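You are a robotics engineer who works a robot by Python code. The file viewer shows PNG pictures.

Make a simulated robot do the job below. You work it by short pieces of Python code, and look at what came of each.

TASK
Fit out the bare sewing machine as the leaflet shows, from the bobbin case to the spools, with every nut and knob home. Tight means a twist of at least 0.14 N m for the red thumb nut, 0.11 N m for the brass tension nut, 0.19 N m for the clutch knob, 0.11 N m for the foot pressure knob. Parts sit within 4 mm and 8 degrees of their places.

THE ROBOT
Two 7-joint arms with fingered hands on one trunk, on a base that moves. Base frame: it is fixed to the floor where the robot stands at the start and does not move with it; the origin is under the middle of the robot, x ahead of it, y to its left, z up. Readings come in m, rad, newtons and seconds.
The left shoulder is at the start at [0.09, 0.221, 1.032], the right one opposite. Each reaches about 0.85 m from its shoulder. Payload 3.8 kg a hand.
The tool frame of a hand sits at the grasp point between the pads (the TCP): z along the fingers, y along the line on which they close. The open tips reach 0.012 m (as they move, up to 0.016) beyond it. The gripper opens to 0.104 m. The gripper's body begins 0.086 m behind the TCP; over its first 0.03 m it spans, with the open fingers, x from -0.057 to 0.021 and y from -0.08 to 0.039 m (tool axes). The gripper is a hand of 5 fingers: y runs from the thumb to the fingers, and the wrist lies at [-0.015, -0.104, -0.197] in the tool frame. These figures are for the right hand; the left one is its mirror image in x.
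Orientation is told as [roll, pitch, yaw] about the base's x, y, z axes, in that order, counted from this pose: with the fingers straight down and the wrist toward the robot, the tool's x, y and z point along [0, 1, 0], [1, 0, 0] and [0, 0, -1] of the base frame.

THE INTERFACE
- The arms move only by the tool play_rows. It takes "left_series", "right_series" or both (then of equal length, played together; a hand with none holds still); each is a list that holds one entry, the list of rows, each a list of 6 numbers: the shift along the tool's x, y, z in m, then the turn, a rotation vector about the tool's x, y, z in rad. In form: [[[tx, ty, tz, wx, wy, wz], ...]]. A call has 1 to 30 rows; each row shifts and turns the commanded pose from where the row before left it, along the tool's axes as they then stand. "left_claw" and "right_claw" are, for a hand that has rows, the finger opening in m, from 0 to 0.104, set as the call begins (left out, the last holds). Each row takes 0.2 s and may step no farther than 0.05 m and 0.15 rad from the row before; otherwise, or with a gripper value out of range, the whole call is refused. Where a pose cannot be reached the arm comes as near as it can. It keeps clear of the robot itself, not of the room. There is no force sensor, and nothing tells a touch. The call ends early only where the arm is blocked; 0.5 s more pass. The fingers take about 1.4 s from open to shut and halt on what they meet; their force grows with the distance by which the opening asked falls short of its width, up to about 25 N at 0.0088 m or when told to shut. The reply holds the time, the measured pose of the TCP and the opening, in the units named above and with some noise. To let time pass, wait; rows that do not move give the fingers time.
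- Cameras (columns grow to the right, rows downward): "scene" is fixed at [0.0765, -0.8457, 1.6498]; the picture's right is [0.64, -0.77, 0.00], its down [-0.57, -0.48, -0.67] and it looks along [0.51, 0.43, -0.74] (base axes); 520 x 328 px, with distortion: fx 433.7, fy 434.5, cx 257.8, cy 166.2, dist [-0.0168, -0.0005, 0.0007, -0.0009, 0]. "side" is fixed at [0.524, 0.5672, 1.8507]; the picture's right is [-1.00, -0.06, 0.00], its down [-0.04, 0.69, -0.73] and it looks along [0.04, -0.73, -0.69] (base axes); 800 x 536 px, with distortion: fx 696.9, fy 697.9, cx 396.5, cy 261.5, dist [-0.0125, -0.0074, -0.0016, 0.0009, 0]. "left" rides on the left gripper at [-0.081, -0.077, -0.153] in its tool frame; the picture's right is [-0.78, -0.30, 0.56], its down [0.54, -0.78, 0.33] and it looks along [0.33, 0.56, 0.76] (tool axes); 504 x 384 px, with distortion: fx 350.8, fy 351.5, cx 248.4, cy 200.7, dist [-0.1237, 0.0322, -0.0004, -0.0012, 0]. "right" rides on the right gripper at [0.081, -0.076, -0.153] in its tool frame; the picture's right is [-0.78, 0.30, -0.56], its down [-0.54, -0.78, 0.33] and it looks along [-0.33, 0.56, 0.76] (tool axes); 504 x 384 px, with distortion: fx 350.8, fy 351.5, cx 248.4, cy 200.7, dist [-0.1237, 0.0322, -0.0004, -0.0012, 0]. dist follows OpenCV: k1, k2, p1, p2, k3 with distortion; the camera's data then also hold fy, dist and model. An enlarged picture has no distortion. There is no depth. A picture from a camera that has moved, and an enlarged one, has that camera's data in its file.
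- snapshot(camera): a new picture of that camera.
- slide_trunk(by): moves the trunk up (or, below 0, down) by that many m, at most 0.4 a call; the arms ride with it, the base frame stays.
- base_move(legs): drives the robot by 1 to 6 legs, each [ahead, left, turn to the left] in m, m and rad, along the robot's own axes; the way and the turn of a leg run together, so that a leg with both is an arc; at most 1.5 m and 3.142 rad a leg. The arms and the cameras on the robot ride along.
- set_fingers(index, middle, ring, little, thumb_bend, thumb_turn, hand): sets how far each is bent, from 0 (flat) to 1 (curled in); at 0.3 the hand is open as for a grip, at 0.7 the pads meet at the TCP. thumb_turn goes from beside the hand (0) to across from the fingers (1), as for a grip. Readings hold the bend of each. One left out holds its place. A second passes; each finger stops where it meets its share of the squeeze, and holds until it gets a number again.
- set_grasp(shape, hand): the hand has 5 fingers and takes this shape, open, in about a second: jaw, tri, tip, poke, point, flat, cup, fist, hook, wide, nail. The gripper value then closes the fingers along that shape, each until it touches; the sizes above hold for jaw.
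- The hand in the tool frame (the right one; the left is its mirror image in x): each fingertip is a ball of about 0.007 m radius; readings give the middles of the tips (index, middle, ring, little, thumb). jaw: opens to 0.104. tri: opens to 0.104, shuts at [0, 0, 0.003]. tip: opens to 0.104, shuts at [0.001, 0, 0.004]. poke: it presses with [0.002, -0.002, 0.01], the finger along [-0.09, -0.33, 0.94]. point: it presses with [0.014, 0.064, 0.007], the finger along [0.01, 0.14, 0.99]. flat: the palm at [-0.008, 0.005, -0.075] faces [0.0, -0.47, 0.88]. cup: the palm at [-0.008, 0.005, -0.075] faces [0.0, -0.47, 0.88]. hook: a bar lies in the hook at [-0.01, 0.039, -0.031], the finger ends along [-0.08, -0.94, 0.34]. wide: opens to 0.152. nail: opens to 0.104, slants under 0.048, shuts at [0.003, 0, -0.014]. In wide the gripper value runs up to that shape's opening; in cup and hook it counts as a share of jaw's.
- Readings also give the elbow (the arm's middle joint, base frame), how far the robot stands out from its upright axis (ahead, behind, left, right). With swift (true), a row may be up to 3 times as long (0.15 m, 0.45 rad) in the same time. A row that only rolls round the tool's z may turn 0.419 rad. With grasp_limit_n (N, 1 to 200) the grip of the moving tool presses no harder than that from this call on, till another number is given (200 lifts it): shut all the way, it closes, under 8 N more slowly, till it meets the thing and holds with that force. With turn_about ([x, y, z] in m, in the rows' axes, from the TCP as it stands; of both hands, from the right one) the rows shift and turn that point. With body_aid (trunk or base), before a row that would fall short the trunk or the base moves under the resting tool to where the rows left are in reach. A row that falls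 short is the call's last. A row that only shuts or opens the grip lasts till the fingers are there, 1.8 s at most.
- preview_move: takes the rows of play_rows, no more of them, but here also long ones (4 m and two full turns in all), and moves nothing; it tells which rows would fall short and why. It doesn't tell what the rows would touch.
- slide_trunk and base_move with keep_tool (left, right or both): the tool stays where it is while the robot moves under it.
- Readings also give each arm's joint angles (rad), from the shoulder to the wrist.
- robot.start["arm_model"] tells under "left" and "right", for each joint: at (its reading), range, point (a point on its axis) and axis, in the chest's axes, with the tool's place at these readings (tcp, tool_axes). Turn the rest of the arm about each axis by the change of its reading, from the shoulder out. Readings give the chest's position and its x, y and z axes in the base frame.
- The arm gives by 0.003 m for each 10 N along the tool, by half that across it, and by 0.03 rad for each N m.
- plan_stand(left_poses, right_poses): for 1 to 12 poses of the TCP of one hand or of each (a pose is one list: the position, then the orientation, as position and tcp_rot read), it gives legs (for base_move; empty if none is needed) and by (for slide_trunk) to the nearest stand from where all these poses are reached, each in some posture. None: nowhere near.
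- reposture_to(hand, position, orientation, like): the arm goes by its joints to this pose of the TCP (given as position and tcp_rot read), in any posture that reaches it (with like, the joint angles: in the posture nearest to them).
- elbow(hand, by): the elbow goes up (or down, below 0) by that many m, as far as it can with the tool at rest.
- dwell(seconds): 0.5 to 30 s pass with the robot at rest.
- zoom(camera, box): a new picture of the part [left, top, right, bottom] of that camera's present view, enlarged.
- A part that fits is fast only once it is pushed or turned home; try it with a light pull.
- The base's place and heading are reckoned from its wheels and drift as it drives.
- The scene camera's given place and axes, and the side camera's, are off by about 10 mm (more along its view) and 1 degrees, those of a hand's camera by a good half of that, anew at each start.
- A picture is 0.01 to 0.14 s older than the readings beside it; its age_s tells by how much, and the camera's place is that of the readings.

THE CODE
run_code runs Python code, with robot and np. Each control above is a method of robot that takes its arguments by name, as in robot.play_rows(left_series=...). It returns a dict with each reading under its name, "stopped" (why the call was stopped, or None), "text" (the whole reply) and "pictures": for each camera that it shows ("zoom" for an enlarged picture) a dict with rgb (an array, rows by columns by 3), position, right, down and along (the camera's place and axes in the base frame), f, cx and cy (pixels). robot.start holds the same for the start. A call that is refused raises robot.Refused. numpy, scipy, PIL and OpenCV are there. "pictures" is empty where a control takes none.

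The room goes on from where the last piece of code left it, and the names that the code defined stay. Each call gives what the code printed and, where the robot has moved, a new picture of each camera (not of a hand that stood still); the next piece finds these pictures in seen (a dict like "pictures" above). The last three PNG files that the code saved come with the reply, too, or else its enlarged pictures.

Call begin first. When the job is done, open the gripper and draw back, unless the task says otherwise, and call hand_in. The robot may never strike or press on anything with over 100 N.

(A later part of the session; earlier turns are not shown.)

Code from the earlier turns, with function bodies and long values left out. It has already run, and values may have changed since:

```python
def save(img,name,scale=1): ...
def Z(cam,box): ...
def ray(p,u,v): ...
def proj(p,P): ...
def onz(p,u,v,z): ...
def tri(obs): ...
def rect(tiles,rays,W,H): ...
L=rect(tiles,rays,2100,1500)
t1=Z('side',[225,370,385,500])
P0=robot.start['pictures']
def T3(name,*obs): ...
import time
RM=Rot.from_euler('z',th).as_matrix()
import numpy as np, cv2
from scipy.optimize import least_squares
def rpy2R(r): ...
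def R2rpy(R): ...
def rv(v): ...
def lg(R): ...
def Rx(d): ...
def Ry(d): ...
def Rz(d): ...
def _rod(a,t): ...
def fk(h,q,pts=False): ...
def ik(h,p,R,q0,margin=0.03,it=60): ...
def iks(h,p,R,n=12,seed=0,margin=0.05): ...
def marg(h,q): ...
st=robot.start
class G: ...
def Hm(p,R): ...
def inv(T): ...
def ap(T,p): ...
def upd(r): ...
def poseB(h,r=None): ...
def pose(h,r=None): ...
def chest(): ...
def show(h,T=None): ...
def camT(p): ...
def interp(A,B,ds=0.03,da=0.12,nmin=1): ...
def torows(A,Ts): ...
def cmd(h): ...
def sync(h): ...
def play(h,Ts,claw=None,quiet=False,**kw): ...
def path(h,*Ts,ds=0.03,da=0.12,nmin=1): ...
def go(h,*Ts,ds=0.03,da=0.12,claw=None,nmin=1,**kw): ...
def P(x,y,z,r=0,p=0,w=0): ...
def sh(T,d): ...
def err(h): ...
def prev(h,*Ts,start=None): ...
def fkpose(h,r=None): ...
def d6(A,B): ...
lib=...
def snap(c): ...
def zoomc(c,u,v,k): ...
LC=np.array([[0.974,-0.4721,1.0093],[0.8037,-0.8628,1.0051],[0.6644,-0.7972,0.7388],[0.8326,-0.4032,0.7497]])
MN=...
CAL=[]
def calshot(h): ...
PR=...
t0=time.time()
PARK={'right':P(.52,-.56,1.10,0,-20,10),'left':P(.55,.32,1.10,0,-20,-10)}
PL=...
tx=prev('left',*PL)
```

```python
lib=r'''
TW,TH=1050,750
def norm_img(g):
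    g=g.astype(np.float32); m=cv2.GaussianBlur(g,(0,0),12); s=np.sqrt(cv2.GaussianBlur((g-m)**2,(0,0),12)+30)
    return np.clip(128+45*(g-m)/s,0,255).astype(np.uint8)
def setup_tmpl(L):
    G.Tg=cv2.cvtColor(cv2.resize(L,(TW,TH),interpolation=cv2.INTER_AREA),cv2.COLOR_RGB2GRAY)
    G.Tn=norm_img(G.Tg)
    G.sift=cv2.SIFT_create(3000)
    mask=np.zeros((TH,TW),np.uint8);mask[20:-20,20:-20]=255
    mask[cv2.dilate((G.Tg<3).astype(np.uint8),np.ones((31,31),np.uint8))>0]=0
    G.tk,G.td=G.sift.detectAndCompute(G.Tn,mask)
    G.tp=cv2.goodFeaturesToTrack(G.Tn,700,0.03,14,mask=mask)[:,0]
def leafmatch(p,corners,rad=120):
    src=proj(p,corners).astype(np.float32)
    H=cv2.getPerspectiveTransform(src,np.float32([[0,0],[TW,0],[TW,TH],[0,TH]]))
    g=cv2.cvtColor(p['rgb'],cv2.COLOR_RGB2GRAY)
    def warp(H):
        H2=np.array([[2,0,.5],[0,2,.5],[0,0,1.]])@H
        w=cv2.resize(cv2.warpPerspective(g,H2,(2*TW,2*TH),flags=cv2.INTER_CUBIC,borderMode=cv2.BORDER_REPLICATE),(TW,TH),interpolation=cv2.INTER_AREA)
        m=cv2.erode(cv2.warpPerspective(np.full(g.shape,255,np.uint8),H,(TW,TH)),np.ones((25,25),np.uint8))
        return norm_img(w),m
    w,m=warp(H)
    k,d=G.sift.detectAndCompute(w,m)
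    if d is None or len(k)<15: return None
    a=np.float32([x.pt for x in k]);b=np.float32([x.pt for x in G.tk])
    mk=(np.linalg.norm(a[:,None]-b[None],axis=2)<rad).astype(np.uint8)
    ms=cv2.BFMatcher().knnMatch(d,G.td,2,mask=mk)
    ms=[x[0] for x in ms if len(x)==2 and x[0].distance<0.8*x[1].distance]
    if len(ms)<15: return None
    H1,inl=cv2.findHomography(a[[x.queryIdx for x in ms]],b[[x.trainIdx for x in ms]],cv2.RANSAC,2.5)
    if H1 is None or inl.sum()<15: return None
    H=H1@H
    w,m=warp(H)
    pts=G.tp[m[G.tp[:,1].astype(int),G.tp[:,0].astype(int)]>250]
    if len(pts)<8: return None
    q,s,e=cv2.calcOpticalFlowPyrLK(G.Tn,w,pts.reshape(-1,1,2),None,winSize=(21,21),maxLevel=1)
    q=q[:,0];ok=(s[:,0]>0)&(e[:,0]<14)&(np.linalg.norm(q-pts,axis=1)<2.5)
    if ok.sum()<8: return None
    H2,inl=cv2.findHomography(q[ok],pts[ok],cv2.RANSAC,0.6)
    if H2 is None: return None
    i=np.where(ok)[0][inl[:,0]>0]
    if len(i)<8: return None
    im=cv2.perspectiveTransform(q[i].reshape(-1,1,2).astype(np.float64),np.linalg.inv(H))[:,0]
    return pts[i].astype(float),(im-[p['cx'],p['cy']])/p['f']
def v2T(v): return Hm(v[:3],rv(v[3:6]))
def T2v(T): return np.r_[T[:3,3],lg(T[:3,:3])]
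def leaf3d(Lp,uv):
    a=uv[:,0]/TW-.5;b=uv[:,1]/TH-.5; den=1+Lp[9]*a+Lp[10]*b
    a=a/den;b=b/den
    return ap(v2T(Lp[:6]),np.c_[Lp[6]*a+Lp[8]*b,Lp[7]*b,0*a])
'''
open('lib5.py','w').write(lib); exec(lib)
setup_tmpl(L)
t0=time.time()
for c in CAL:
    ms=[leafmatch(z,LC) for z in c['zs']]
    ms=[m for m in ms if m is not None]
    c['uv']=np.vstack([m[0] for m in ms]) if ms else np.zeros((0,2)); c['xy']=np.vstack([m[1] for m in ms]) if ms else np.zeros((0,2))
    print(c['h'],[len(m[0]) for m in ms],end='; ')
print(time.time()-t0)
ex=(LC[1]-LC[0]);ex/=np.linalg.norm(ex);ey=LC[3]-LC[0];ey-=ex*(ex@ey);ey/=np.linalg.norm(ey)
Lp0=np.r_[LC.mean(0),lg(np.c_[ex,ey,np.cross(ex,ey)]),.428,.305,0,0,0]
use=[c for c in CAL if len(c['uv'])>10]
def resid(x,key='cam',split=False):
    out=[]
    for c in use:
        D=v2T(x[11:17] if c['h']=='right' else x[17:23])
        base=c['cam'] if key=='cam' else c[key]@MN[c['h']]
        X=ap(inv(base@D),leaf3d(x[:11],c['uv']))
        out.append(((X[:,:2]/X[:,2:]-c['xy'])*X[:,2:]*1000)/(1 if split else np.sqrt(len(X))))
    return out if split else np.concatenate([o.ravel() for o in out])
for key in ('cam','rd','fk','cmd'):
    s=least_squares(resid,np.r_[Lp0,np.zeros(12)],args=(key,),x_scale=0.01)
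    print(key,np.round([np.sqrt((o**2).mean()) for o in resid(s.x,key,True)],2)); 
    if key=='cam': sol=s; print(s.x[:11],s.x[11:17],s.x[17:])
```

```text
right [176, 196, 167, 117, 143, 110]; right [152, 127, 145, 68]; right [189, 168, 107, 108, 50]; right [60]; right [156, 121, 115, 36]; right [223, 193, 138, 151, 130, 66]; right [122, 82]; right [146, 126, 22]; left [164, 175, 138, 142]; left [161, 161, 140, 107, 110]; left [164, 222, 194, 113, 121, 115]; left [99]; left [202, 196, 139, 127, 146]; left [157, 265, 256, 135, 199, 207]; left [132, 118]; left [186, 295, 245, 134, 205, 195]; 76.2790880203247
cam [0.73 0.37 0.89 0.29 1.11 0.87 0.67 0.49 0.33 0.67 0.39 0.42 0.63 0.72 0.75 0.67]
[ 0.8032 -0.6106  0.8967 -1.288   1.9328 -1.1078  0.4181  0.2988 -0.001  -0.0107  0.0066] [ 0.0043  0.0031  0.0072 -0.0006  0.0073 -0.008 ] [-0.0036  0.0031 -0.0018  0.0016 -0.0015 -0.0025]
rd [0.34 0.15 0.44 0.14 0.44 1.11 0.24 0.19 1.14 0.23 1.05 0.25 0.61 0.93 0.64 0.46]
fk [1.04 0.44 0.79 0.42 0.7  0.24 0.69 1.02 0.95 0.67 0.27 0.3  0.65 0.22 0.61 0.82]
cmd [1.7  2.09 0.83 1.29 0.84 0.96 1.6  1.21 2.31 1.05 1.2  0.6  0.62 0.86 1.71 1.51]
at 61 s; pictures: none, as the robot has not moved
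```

```python
def avgT(Ts,w=None):
    w=np.ones(len(Ts)) if w is None else np.array(w,float); w=w/w.sum()
    A=Ts[0]; return A@v2T(sum(wi*T2v(inv(A)@B) for wi,B in zip(w,Ts)))
for h in ('right','left'):
    cs_=[c for c in CAL if c['h']==h]
    MN[h]=avgT([inv(c['rd'])@c['cam'] for c in cs_]); print(MN[h])
    print(np.std([d6(c['rd'],c['cam']@inv(MN[h])) for c in cs_],0), np.std([d6(c['rd'],c['fk']) for c in cs_],0), np.std([d6(c['fk'],c['cam']@inv(MN[h])) for c in cs_],0))
for w in [(1,1,1,0),(1,1,0,0),(1,0,1,0),(0,1,1,0),(1,1,1,.3)]:
    for c in CAL: c['av']=avgT([c['cam']@inv(MN[c['h']]),c['rd'],c['fk'],c['cmd']],w)
    s=least_squares(resid,sol.x,args=('av',),x_scale=0.01)
    e=[np.sqrt((o**2).mean()) for o in resid(s.x,'av',True)]
    print(w,np.round(np.sqrt(np.mean(np.square(e))),2),s.x[:11],s.x[11:17],s.x[17:])
T=cmd('left')
for i in range(8):
    r=play('left',[sh(T,[0,0,0.0001*(i%2)*(i>3)])]); s_=snap('left')
    print(r['left_position'],r['left_tcp_rot'],s_['position'],r['chest position'],r['left_joint angles'],r['robot x, y, heading'])
```

```text
[[-0.7761 -0.535  -0.334   0.082 ]
 [ 0.2967 -0.777   0.5551 -0.0767]
 [-0.5565  0.3317  0.7618 -0.1538]
 [ 0.      0.      0.      1.    ]]
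[0.7855 0.8008 0.5168 0.067  0.1105 0.0739] [0.5429 0.6961 0.5238 0.0705 0.1045 0.0495] [0.9549 0.6808 0.774  0.0394 0.0558 0.0771]
[[-0.7758  0.5352  0.334  -0.0809]
 [-0.2969 -0.7769  0.5553 -0.0776]
 [ 0.5567  0.3316  0.7617 -0.1521]
 [ 0.      0.      0.      1.    ]]
[0.7574 0.477  0.6897 0.0926 0.093  0.0722] [0.5447 0.5797 1.3248 0.0935 0.0442 0.1071] [0.4421 0.7474 1.066  0.059  0.064  0.082 ]
(1, 1, 1, 0) 0.34 [ 0.8032 -0.6121  0.8954 -1.2856  1.9344 -1.115   0.4184  0.2993 -0.0008 -0.0058  0.0052] [ 0.0005  0.0028  0.0079 -0.0034  0.0145 -0.0085] [ 0.0006  0.0045 -0.0035  0.0037 -0.0072 -0.0031]
(1, 1, 0, 0) 0.46 [ 0.8034 -0.6117  0.8954 -1.2868  1.9351 -1.1154  0.4186  0.2995 -0.001  -0.0042  0.0063] [ 0.001   0.003   0.0074 -0.0026  0.0135 -0.0091] [-0.001   0.0066 -0.0033  0.0064 -0.0049 -0.005 ]
(1, 0, 1, 0) 0.41 [ 0.803  -0.6118  0.896  -1.2855  1.9328 -1.111   0.418   0.299  -0.0007 -0.0099  0.0048] [ 0.0019  0.0027  0.008  -0.0029  0.012  -0.0076] [ 0.0001  0.0018 -0.0029  0.     -0.0065 -0.0009]
(0, 1, 1, 0) 0.45 [ 0.8032 -0.6129  0.8947 -1.2844  1.9353 -1.1186  0.4185  0.2996 -0.0007 -0.0033  0.0045] [-0.0013  0.0026  0.0082 -0.0048  0.018  -0.0087] [ 0.0027  0.0052 -0.0044  0.0048 -0.01   -0.0034]
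(1, 1, 1, 0.3) 0.34 [ 0.8033 -0.6122  0.8955 -1.286   1.9341 -1.1151  0.4184  0.2993 -0.0009 -0.007   0.0056] [ 0.0003  0.0017  0.0077 -0.0051  0.0154 -0.0095] [ 0.0007  0.005  -0.0035  0.0048 -0.0073 -0.0038]
[0.6645, -0.2206, 1.0516] [-0.443, -0.521, -0.734] [ 0.5454 -0.1241  1.1628] [0.1616, -0.1439, 1.0443] [2.185, 1.302, -1.559, 2.149, 1.559, -0.578, 0.682] [0.1098, -0.1242, -0.384]
[0.6645, -0.2206, 1.0516] [-0.443, -0.521, -0.734] [ 0.5454 -0.1241  1.1628] [0.1616, -0.144, 1.0443] [2.185, 1.302, -1.559, 2.149, 1.559, -0.578, 0.682] [0.1098, -0.1242, -0.384]
[0.6645, -0.2206, 1.0515] [-0.443, -0.521, -0.734] [ 0.5454 -0.1241  1.1628] [0.1616, -0.1439, 1.0443] [2.185, 1.302, -1.559, 2.149, 1.559, -0.578, 0.682] [0.1098, -0.1242, -0.384]
[0.6645, -0.2206, 1.0516] [-0.443, -0.521, -0.734] [ 0.5454 -0.1241  1.1628] [0.1616, -0.1439, 1.0443] [2.185, 1.302, -1.559, 2.149, 1.559, -0.578, 0.682] [0.1098, -0.1242, -0.384]
[0.6645, -0.2206, 1.0516] [-0.443, -0.521, -0.734] [ 0.5454 -0.1241  1.1628] [0.1616, -0.1439, 1.0443] [2.185, 1.302, -1.559, 2.149, 1.559, -0.578, 0.682] [0.1098, -0.1242, -0.384]
[0.6646, -0.2206, 1.0516] [-0.443, -0.521, -0.734] [ 0.5454 -0.1241  1.1628] [0.1616, -0.1439, 1.0443] [2.185, 1.302, -1.559, 2.149, 1.559, -0.578, 0.682] [0.1098, -0.1242, -0.384]
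[0.6646, -0.2206, 1.0514] [-0.441, -0.521, -0.734] [ 0.5455 -0.1241  1.1627] [0.1616, -0.1439, 1.0443] [2.185, 1.302, -1.559, 2.149, 1.557, -0.578, 0.682] [0.1098, -0.1242, -0.384]
[0.6651, -0.2208, 1.0506] [-0.443, -0.521, -0.734] [ 0.5457 -0.1242  1.1623] [0.1616, -0.1439, 1.0443] [2.183, 1.302, -1.559, 2.149, 1.557, -0.576, 0.682] [0.1098, -0.1242, -0.384]
at 64 s; pictures: scene, side
```

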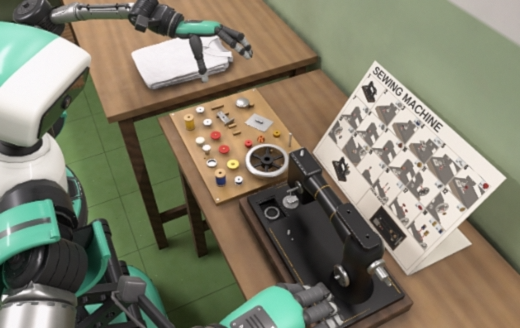

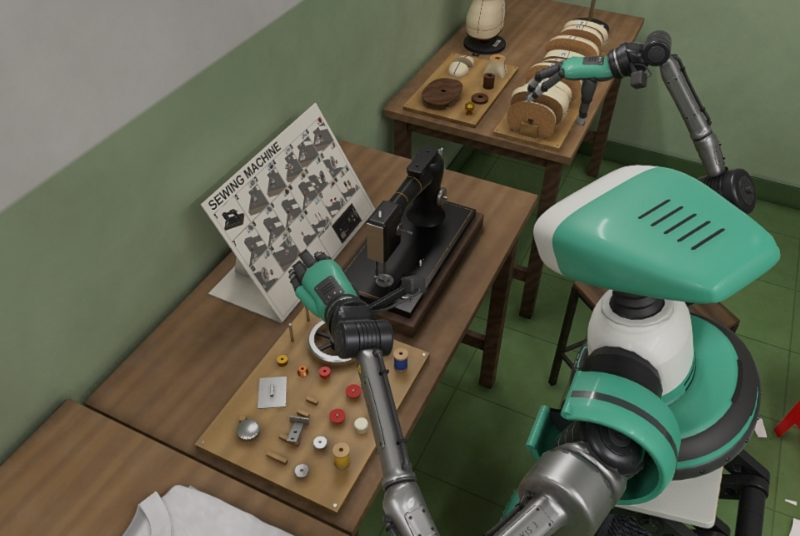

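```python
go('left',P(.62,.15,1.12,0,-20,-10),P(.50,.42,1.10,0,-20,-10))
PARK['left']=cmd('left')
FIX={'side':snap('side'),'scene':snap('scene')}
FX={}
for cam in ('side','scene'):
    ms=[]
    for a_,b_ in [(.17,.25),(.5,.25),(.83,.25),(.17,.7),(.5,.7),(.83,.7)]:
        X=(LC[0]*(1-a_)+LC[1]*a_)*(1-b_)+(LC[3]*(1-a_)+LC[2]*a_)*b_
        z=zoomc(cam,*proj(FIX[cam],X)[0],6); m=leafmatch(z,LC)
        if m is not None: ms.append(m)
    FX[cam]=dict(uv=np.vstack([m[0] for m in ms]),xy=np.vstack([m[1] for m in ms]),cam=camT(FIX[cam]))
    print(cam,[len(m[0]) for m in ms])
for c in CAL: c['av']=avgT([c['cam']@inv(MN[c['h']]),c['rd'],c['fk']])
rs=np.random.RandomState(0)
for c in use+list(FX.values()):
    c['i']=rs.permutation(len(c['uv']))[:150]
def resid2(x,split=False):
    out=[];pri=[]
    for k,c in enumerate(use):
        D=v2T(x[11:17] if c['h']=='right' else x[17:23]); e=x[35+6*k:41+6*k]
        X=ap(inv(c['av']@v2T(e)@MN[c['h']]@D),leaf3d(x[:11],c['uv'][c['i']]))
        out.append((X[:,:2]/X[:,2:]-c['xy'][c['i']])*X[:,2:]*1000); pri.append(np.r_[e[:3]/.00035,e[3:]/.0008])
    for k,cam in enumerate(('side','scene')):
        c=FX[cam];e=x[23+6*k:29+6*k]
        X=ap(inv(c['cam']@v2T(e)),leaf3d(x[:11],c['uv'][c['i']]))
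        out.append((X[:,:2]/X[:,2:]-c['xy'][c['i']])*X[:,2:]*1000)
    pri.append(x[11:23]/np.tile([.005]*3+[.01]*3,2))
    if split: return out,pri
    return np.concatenate([o.ravel()/0.15 for o in out]+pri)
s2=least_squares(resid2,np.r_[s.x,np.zeros(12+6*len(use))],x_scale=0.01)
o,pri=resid2(s2.x,True)
print(np.round([np.sqrt((a**2).mean()) for a in o],3)); print(np.sqrt(np.mean(np.square(pri[:-1]),0)))
print(s2.x[:11],'\n',s2.x[11:35].reshape(4,6))
cov=np.linalg.inv(s2.jac.T@s2.jac); print(np.sqrt(np.diag(cov))[11:35].reshape(4,6))
```

```text
side [221, 331, 214, 164, 297, 279]
scene [127, 135, 103, 107, 112, 106]
[0.06  0.062 0.044 0.057 0.048 0.054 0.06  0.055 0.047 0.05  0.048 0.032 0.052 0.051 0.036 0.041 0.073 0.069]
[0.6285 0.6562 1.0304 0.591  0.4861 0.553 ]
[ 0.8031 -0.613   0.8951 -1.2843  1.9389 -1.1189  0.4189  0.2999 -0.0008 -0.0012  0.0069] 
 [[ 0.0006  0.0025  0.0083 -0.005   0.0154 -0.0086]
 [ 0.0003  0.0031 -0.005   0.0016 -0.0065 -0.0028]
 [ 0.0023  0.0003 -0.0036  0.0063  0.0014 -0.0037]
 [-0.0041 -0.0089  0.0111 -0.0067 -0.0174 -0.0212]]
[[0.0004 0.0004 0.0003 0.0006 0.0008 0.0006]
 [0.0004 0.0004 0.0004 0.0007 0.0007 0.0006]
 [0.001  0.0009 0.0014 0.0006 0.0007 0.0007]
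 [0.0007 0.0007 0.0009 0.0006 0.0008 0.0007]]
at 67 s; pictures: scene, left, side, 205_zoom.png, 206_zoom.png, 207_zoom.png
```

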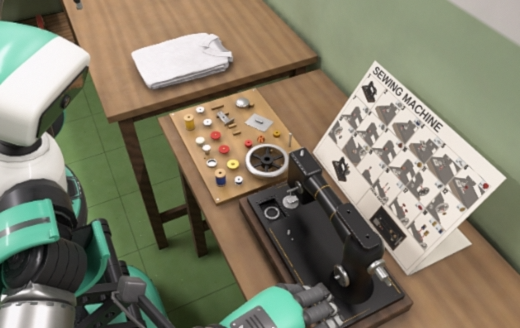

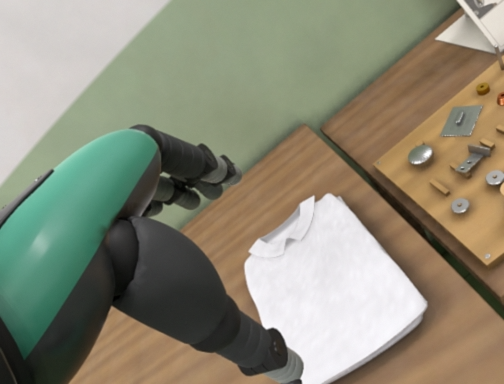

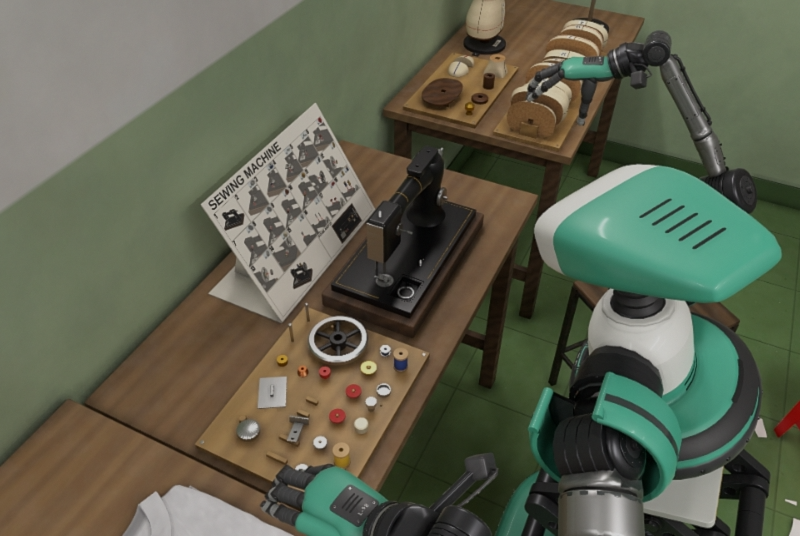

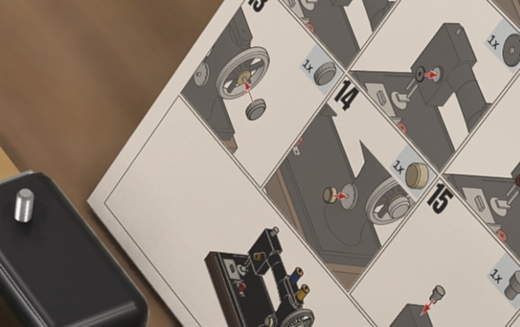

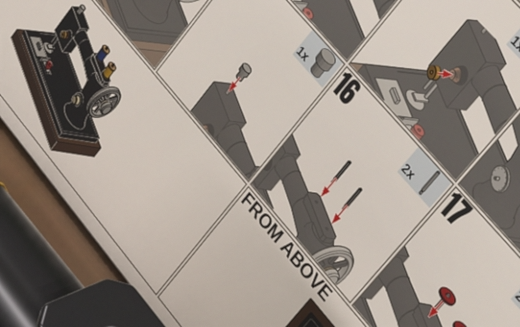

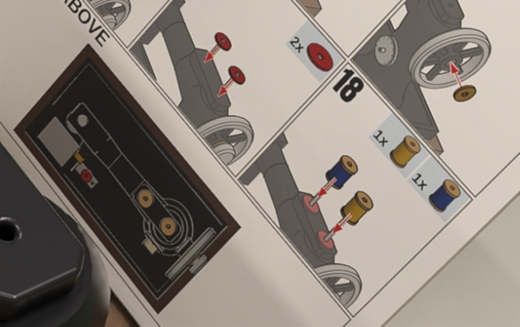

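```python
x=s2.x
G.W0=G.W.copy()
G.MN=MN; G.MC={'right':MN['right']@v2T(x[11:17]),'left':MN['left']@v2T(x[17:23])}
G.FC={'side':G.W@FX['side']['cam']@v2T(x[23:29]),'scene':G.W@FX['scene']['cam']@v2T(x[29:35])}
G.Lp=x[:11].copy(); G.Lp[:6]=T2v(G.W@v2T(x[:6]))
G.LC=leaf3d(G.Lp,np.array([[0,0],[TW,0],[TW,TH],[0,TH]],float)); print(G.LC)
G.K={c:{k:P0[c][k] for k in ('f','fy','cx','cy','dist')} for c in P0}
for h in ('right','left'): print(h,np.mean([d6(c['rd'],c['fk']) for c in CAL if c['h']==h],0), G.MC[h][:3,3])
lib=r'''
def setT(p,T):
    p=dict(p); p['position']=T[:3,3].copy();p['right']=T[:3,0].copy();p['down']=T[:3,1].copy();p['along']=T[:3,2].copy(); p['T']=T.copy(); return p
def fused(h,p=None):
    Ts=[poseB(h),fkpose(h)]
    if p is not None: Ts.append(camT(p)@inv(G.MN[h]))
    return G.W@avgT(Ts)
def fixv(p):
    c=p['cam']
    if c in G.FC: return setT(p,G.FC[c])
    F=fused(c,p); q=setT(p,F@G.MC[c]); q['F']=F; return q
def rawcam(c):
    T=G.FC[c] if c in G.FC else fused(c)@G.MC[c]
    return setT(G.K[c],T)
def V(c,X,k=6):
    u,v=proj(rawcam(c),X)[0]
    return fixv(zoomc(c,u,v,k))
def SN(c): return fixv(snap(c))
def circ(c,n,r,a0=0,a1=360,N=72,ref=None):
    n=np.array(n,float);n/=np.linalg.norm(n)
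    if ref is None: ref=[1,0,0] if abs(n[0])<0.8 else [0,0,1]
    e1=np.array(ref,float)-n*(n@ref);e1/=np.linalg.norm(e1);e2=np.cross(n,e1)
    t=np.radians(np.linspace(a0,a1,N))
    return np.array(c)+r*(np.outer(np.cos(t),e1)+np.outer(np.sin(t),e2))
def crop(v,X=None,size=None,out=400,curves=(),pts=(),gain=1.0,grid=False):
    img=v['rgb']
    if X is None:
        s=out/img.shape[1];u0=v0=-.5;Wd,Ht=out,int(img.shape[0]*s)
    else:
        u,w=proj(v,X)[0]; d=(np.array(X)-v['position'])@v['along']; half=size/2*v['f']/d
        s=out/(2*half);u0,v0=u-half,w-half;Wd=Ht=out
    M=np.array([[s,0,-u0*s],[0,s,-v0*s]])
    im=cv2.warpAffine(img,M,(Wd,Ht),flags=cv2.INTER_CUBIC)
    if gain!=1: im=(255*(im/255.)**(1/gain)).astype(np.uint8)
    im=np.ascontiguousarray(im)
    cols=[(0,255,0),(255,0,255),(0,255,255),(255,255,0),(255,80,0),(80,160,255)]
    for i,c in enumerate(curves):
        q=(proj(v,c)-[u0,v0])*s
        if len(q)>20:
            for a in q[::2]: cv2.circle(im,(int(a[0]*16),int(a[1]*16)),14,cols[i%6],-1,cv2.LINE_AA,4)
        else: cv2.polylines(im,[np.int32(q*16)],False,cols[i%6],1,cv2.LINE_AA,4)
    for i,c in enumerate(pts):
        q=(proj(v,c)[0]-[u0,v0])*s; cv2.drawMarker(im,(int(round(q[0])),int(round(q[1]))),cols[i%6],cv2.MARKER_CROSS,11,1)
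    v['_crop']=(u0,v0,s)
    return im
def sheet(ims,name,cols=4):
    h=max(i.shape[0] for i in ims);w=max(i.shape[1] for i in ims);cols=min(cols,len(ims));rows=(len(ims)+cols-1)//cols
    o=np.zeros((rows*h,cols*w,3),np.uint8)
    for k,i in enumerate(ims): o[k//cols*h:k//cols*h+i.shape[0],k%cols*w:k%cols*w+i.shape[1]]=i
    save(o,name)
from scipy.ndimage import map_coordinates, gaussian_filter
def edges(v,C,rng,pol=0,thr=4):
    if '_f' not in v: v['_f']=gaussian_filter(v['rgb'].astype(np.float32),(0.7,0.7,0))
    q=proj(v,C); t=np.gradient(q,axis=0); t/=np.linalg.norm(t,axis=1)[:,None]+1e-9
    n=np.c_[t[:,1],-t[:,0]]
    if np.mean(np.sum(n*(q-q.mean(0)),1))<0: n=-n
    d=(C.mean(0)-v['position'])@v['along']; rp=max(2.0,rng*v['f']/d)
    s=np.arange(-rp-1,rp+1.01,0.25)
    S=q[:,None]+n[:,None]*s[None,:,None]
    I=np.stack([map_coordinates(v['_f'][...,k],[S[...,1],S[...,0]],order=1,mode='nearest') for k in range(3)],-1)
    g=(I[:,8:]-I[:,:-8])/2; s=s[4:-4]
    m=np.linalg.norm(g,axis=2)
    if pol: m=m*(np.sign(g.sum(2))==pol)
    k=np.argmax(m*np.exp(-.5*(s/rp)**2),1); mm=m[np.arange(len(k)),k]
    off=np.zeros(len(k))
    for i,ki in enumerate(k):
        a,b=max(0,ki-4),min(len(s),ki+5); w=np.maximum(m[i,a:b]-0.6*mm[i],0)+1e-9; off[i]=(s[a:b]*w).sum()/w.sum()
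    H_,W_=v['rgb'].shape[:2]
    ok=(mm>thr)&(k>0)&(k<len(s)-1)&(q[:,0]>3)&(q[:,0]<W_-4)&(q[:,1]>3)&(q[:,1]<H_-4)
    return q+n*off[:,None],n,ok,d/v['f']*1000
def efit(views,model,x0,rngs=(.0015,.0008,.0004),prior=None,pol=None,thr=4,verbose=True):
    x=np.array(x0,float);x00=x.copy()
    for rng in rngs:
        E=[[edges(v,C,rng,0 if pol is None else pol[j],thr) for j,C in enumerate(model(x,v))] for v in views]
        def res(x,split=False):
            o=[]
            for v,Ev in zip(views,E):
                o.append(np.concatenate([(np.sum((proj(v,C)-e)*n,1)*sc)[ok] for C,(e,n,ok,sc) in zip(model(x,v),Ev)]))
            if split: return o
            if prior is not None: o.append((x-x00)/np.array(prior)*0.1)
            return np.concatenate(o)
        x=least_squares(res,x,loss='cauchy',f_scale=max(.06,rng*200),x_scale=1e-3).x
    if verbose: print('  fit',x,[(int((abs(o)<.15).sum()),len(o),round(float(np.median(abs(o))),2) if len(o) else None) for o in res(x,True)])
    return x
'''
open('lib6.py','w').write(lib); exec(lib)
tS=V('side',[.73,.06,.77],3.2); tC=V('scene',[.73,.06,.77],2.7)
save(tS['rgb'],'a.png',2); save(tC['rgb'],'b.png',3)
```

```text
[[ 1.0532 -0.0519  1.0256]
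 [ 1.0494 -0.4722  1.0253]
 [ 0.8995 -0.4683  0.7654]
 [ 0.9034 -0.0509  0.766 ]]
right [-0.2975 -0.6925 -0.8875  0.0263 -0.0337 -0.025 ] [ 0.0774 -0.0738 -0.147 ]
left [-0.0262  0.2775 -0.17    0.0413 -0.015  -0.005 ] [-0.0811 -0.0829 -0.1547]
at 67 s; pictures: a.png, b.png
```

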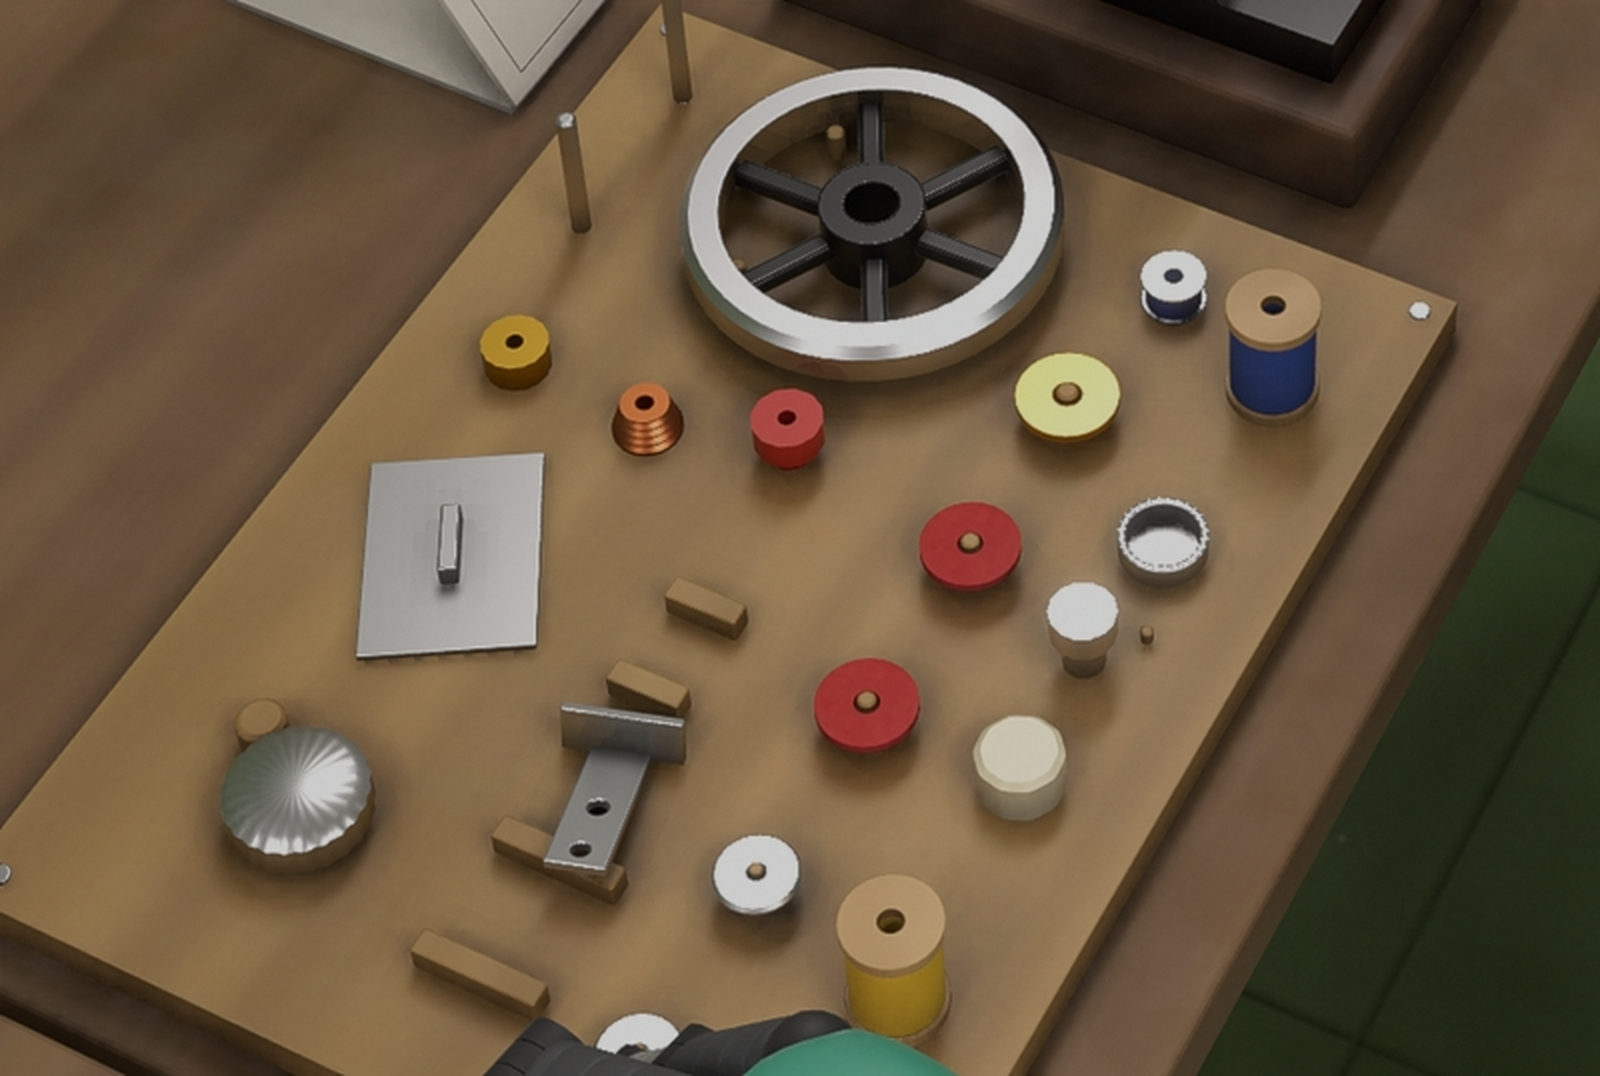

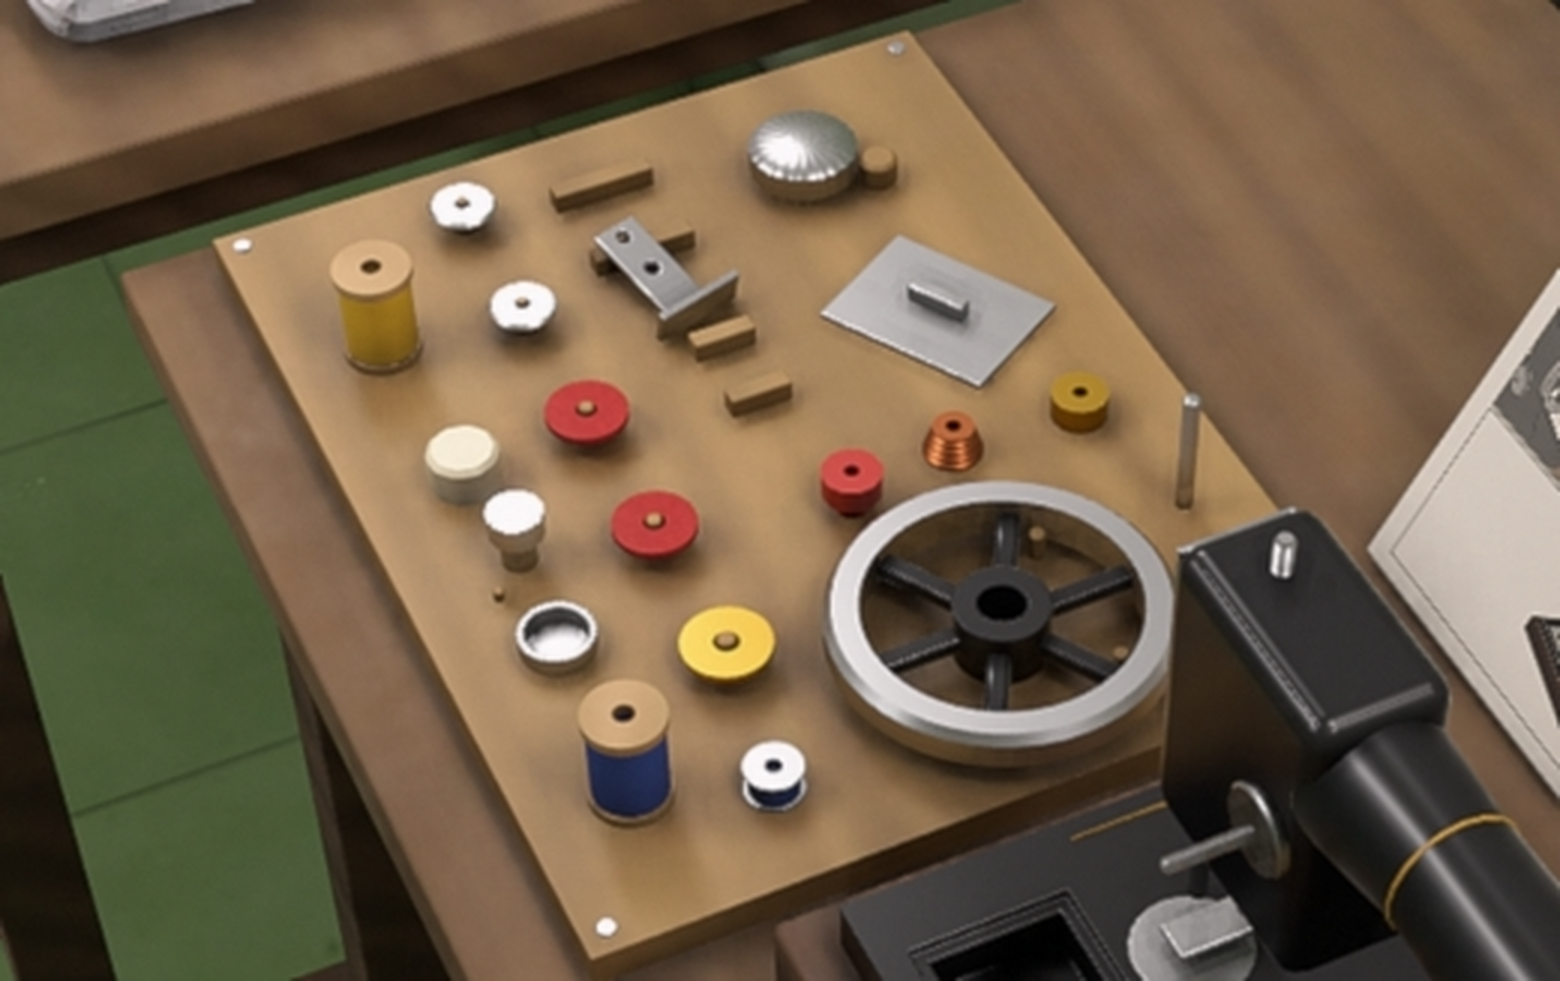

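```python
def TP(name,*obs):
    X,e=tri([(p,(u+.5)/s-.5,(v+.5)/s-.5) for p,s,u,v in obs]); print(f'{name:10s}',X,np.round(np.array(e)*1000,1)); return X
A_=(tS,2);B_=(tC,3)
t1c=setT(t1,G.FC['side'])
Q={}
for nm,a_,b_ in [('case',(1163,533),(557,630)),('bobbin',(1173,275),(773,765)),('blue',(1273,305),(623,713)),('yellow',(890,921),(371,266)),('washer',(1067,395),(726,642)),
 ('felt1',(970,545),(654,522)),('felt2',(867,703),(586,410)),('press',(1082,611),(514,513)),('cream',(1020,750),(461,450)),('disc1',(756,873),(522,305)),
 ('red',(787,417),(851,470)),('spring',(644,402),(953,425)),('brass',(514,342),(1080,392)),('wheel',(871,202),(1001,601)),('clutch',(297,788),(803,150)),('pin1',(565,119),(1191,400)),('pin1b',(582,229),(1184,504)),
 ('screwFR',(1419,311),(605,927)),('screwBL',(3,873),(896,48)),('pl1',(372,463),(1055,306)),('pl2',(544,453),(980,385)),('pl3',(537,645),(822,313)),('pl4',(357,656),(899,235)),('plh1',(450,505),(965,303)),('plh2',(447,568),(911,286)),
 ('gh1',(597,807),(652,267)),('gh2',(580,849),(623,236)),('gf1',(562,706),(738,273)),('gf2',(684,720),(659,317)),('trayFR',(1455,303),(592,957))]:
    Q[nm]=TP(nm,(*A_,*a_),(*B_,*b_))
Q['disc2']=TP('disc2',(t1c,1.6,618,662),(*B_,462,206))
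mS=V('side',[.75,-.36,.86],2.7); mC=V('scene',[.75,-.36,.87],1.9)
save(mS['rgb'],'a.png',2); save(mC['rgb'],'b.png',2.6)
```

```text
case       [0.6299 0.0208 0.784 ] [0.1 0.1]
bobbin     [ 0.67   -0.0664  0.7865] [0.1 0.1]
blue       [ 0.6272 -0.0482  0.8148] [0. 0.]
yellow     [0.6279 0.1855 0.8145] [0.1 0.1]
washer     [ 0.678  -0.0106  0.7862] [0.1 0.1]
felt1      [0.6781 0.0509 0.7861] [0.1 0.1]
felt2      [0.6781 0.1121 0.7862] [0. 0.]
press      [0.6334 0.0647 0.798 ] [0.1 0.1]
cream      [0.6303 0.109  0.7899] [0.1 0.1]
disc1      [0.6783 0.1736 0.7857] [0.1 0.1]
red        [0.7468 0.038  0.7928] [0. 0.]
spring     [0.7911 0.0481 0.7867] [0.1 0.1]
brass      [0.8398 0.0448 0.7851] [0. 0.]
wheel      [ 0.7636 -0.0433  0.7974] [0. 0.]
clutch     [0.8064 0.2069 0.7868] [0.5 0.5]
pin1       [ 0.8517 -0.011   0.8248] [0.3 0.3]
pin1b      [ 0.8519 -0.0107  0.7736] [0.3 0.3]
screwFR    [ 0.5989 -0.0952  0.7755] [0.2 0.2]
screwBL    [0.8704 0.2598 0.7753] [0.2 0.2]
pl1        [0.8574 0.0972 0.7763] [0.2 0.2]
pl2        [0.8133 0.0714 0.7766] [0.2 0.2]
pl3        [0.7781 0.1309 0.7764] [0.4 0.4]
pl4        [0.8224 0.1572 0.7766] [0.2 0.2]
plh1       [0.8238 0.1048 0.7847] [0.2 0.2]
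plh2       [0.8118 0.1236 0.7832] [0.7 0.7]
gh1        [0.7296 0.1738 0.7838] [0.1 0.1]
gh2        [0.7248 0.1896 0.7882] [0. 0.]
gf1        [0.7545 0.1521 0.7884] [0.2 0.2]
gf2        [0.7196 0.1419 0.7897] [0.6 0.6]
trayFR     [ 0.5907 -0.1037  0.7747] [0.1 0.1]
disc2      [0.6784 0.2347 0.7853] [0.1 0.1]
at 67 s; pictures: a.png, b.png
```

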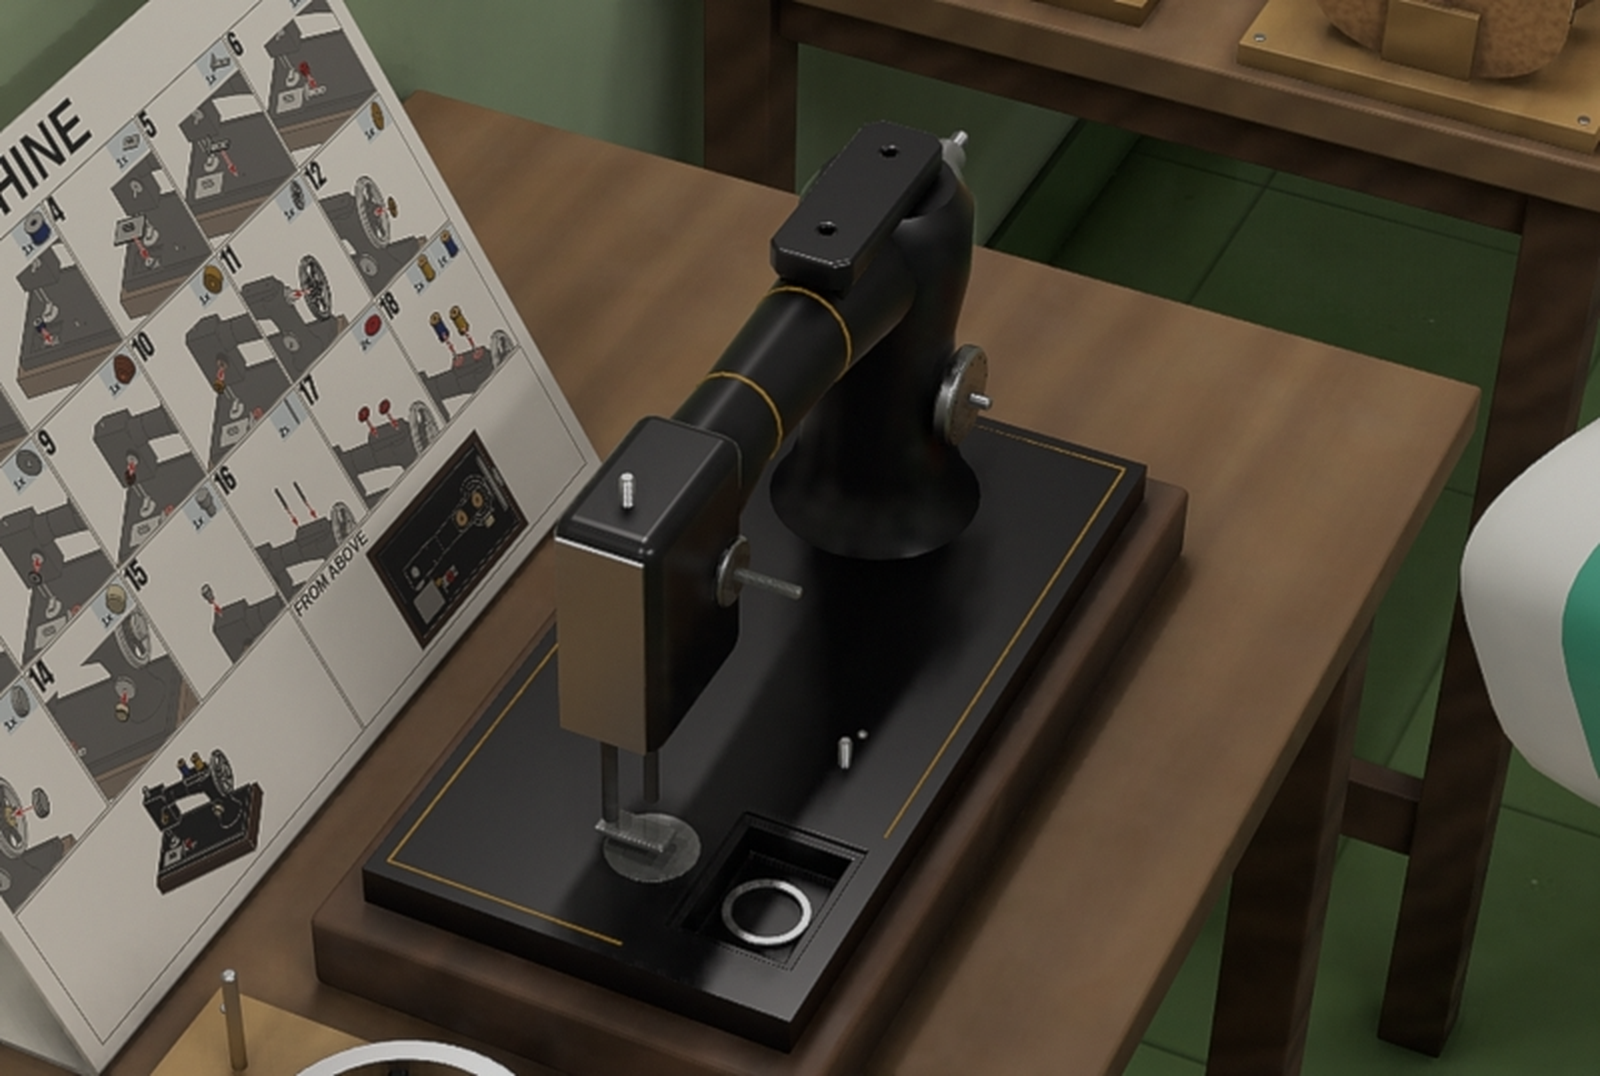

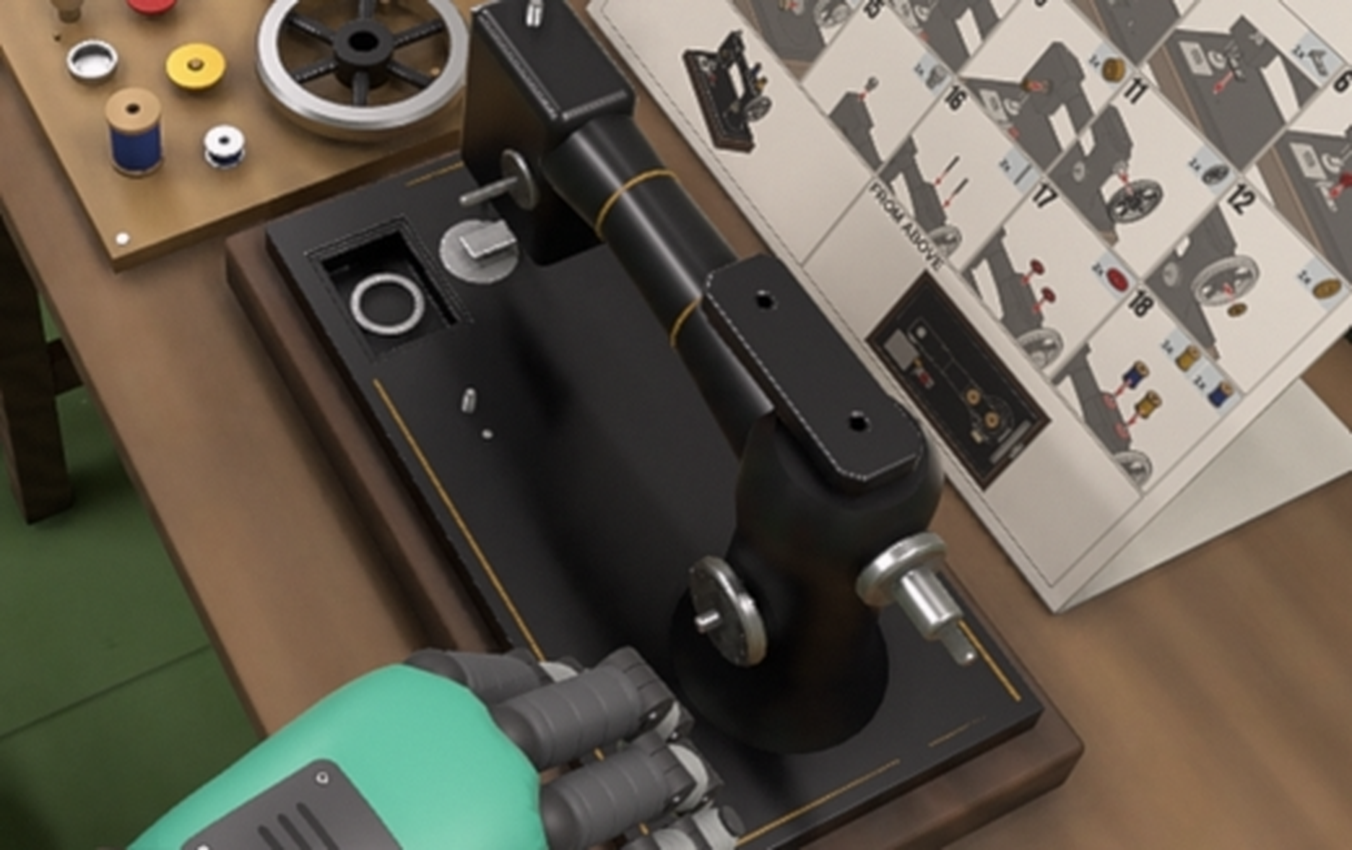

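```python
A_=(mS,2);B_=(mC,2.6)
for nm,a_,b_ in [('ring',(766,911),(387,304)),('gstud',(845,741),(470,392)),('gstudb',(845,765),(467,408)),('gpin',(862,734),(487,433)),('tstud',(798,592),(463,200)),('tbase',(738,574),(516,181)),('h1',(827,228),(766,299)),('h2',(890,150),(858,420)),('shaft',(963,134),(968,658)),('dial',(990,402),(703,624)),
  ('w1',(747,813),(470,323)),('w2',(866,850),(372,363)),('w3',(792,968),(305,252)),('w4',(668,926),(403,215)),('goldFR',(1124,468),(697,853))]:
    if nm!='goldFR': Q[nm]=TP(nm,(*A_,*a_),(*B_,*b_))
Q['pstud']=TP('pstud',(*A_,627,477),(tC,3,1287,538))
Q['pstudb']=TP('pstudb',(*A_,628,503),(tC,3,1280,572))
for nm,uv in [('gFR',(1124,468)),('gBL',(389,861)),('gF0',(886,835)),('gL0',(621,943))]:
    print(nm,onz(mS,uv[0]/2,uv[1]/2,0.8105))
go('right',P(.50,-.62,1.10,0,-20,10)); PARK['right']=cmd('right')
FV={}
for nm,X in [('well',[.68,-.24,.83]),('head',[.72,-.23,.96]),('top',[.74,-.45,.97]),('dial',[.70,-.46,.90])]:
    FV[nm]=[V('side',X),V('scene',X)]
sheet([crop(v,out=700,gain=1.5) for k in FV for v in FV[k]][:4],'a.png',2)
sheet([crop(v,out=700,gain=1.5) for k in FV for v in FV[k]][4:],'b.png',2)
```

```text
ring       [ 0.6926 -0.2095  0.8042] [0.4 0.4]
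gstud      [ 0.6947 -0.286   0.8302] [0. 0.]
gstudb     [ 0.6941 -0.2858  0.8173] [0.2 0.2]
gpin       [ 0.6947 -0.303   0.8199] [0.1 0.1]
tstud      [ 0.7025 -0.2541  0.9301] [0.1 0.1]
tbase      [ 0.7281 -0.2546  0.9293] [0.4 0.4]
h1         [ 0.7545 -0.3893  0.9943] [0.3 0.3]
h2         [ 0.7539 -0.4487  0.9948] [0.2 0.2]
shaft      [ 0.7535 -0.5284  0.9543] [0.2 0.2]
dial       [ 0.7048 -0.4499  0.8833] [0.7 0.7]
w1         [ 0.7181 -0.2444  0.8165] [0.1 0.1]
w2         [ 0.6662 -0.2448  0.8177] [0.4 0.4]
w3         [ 0.6654 -0.1737  0.8187] [0.1 0.1]
w4         [ 0.7185 -0.1739  0.8178] [0.7 0.7]
pstud      [ 0.7549 -0.2168  0.9941] [0.2 0.2]
pstudb     [ 0.7543 -0.2168  0.9819] [0.2 0.2]
gFR [ 0.6653 -0.52    0.8105]
gBL [ 0.8348 -0.1636  0.8105]
gF0 [ 0.6655 -0.2627  0.8105]
gL0 [ 0.7328 -0.1638  0.8105]
at 68 s; pictures: scene, right, side, a.png, b.png
```

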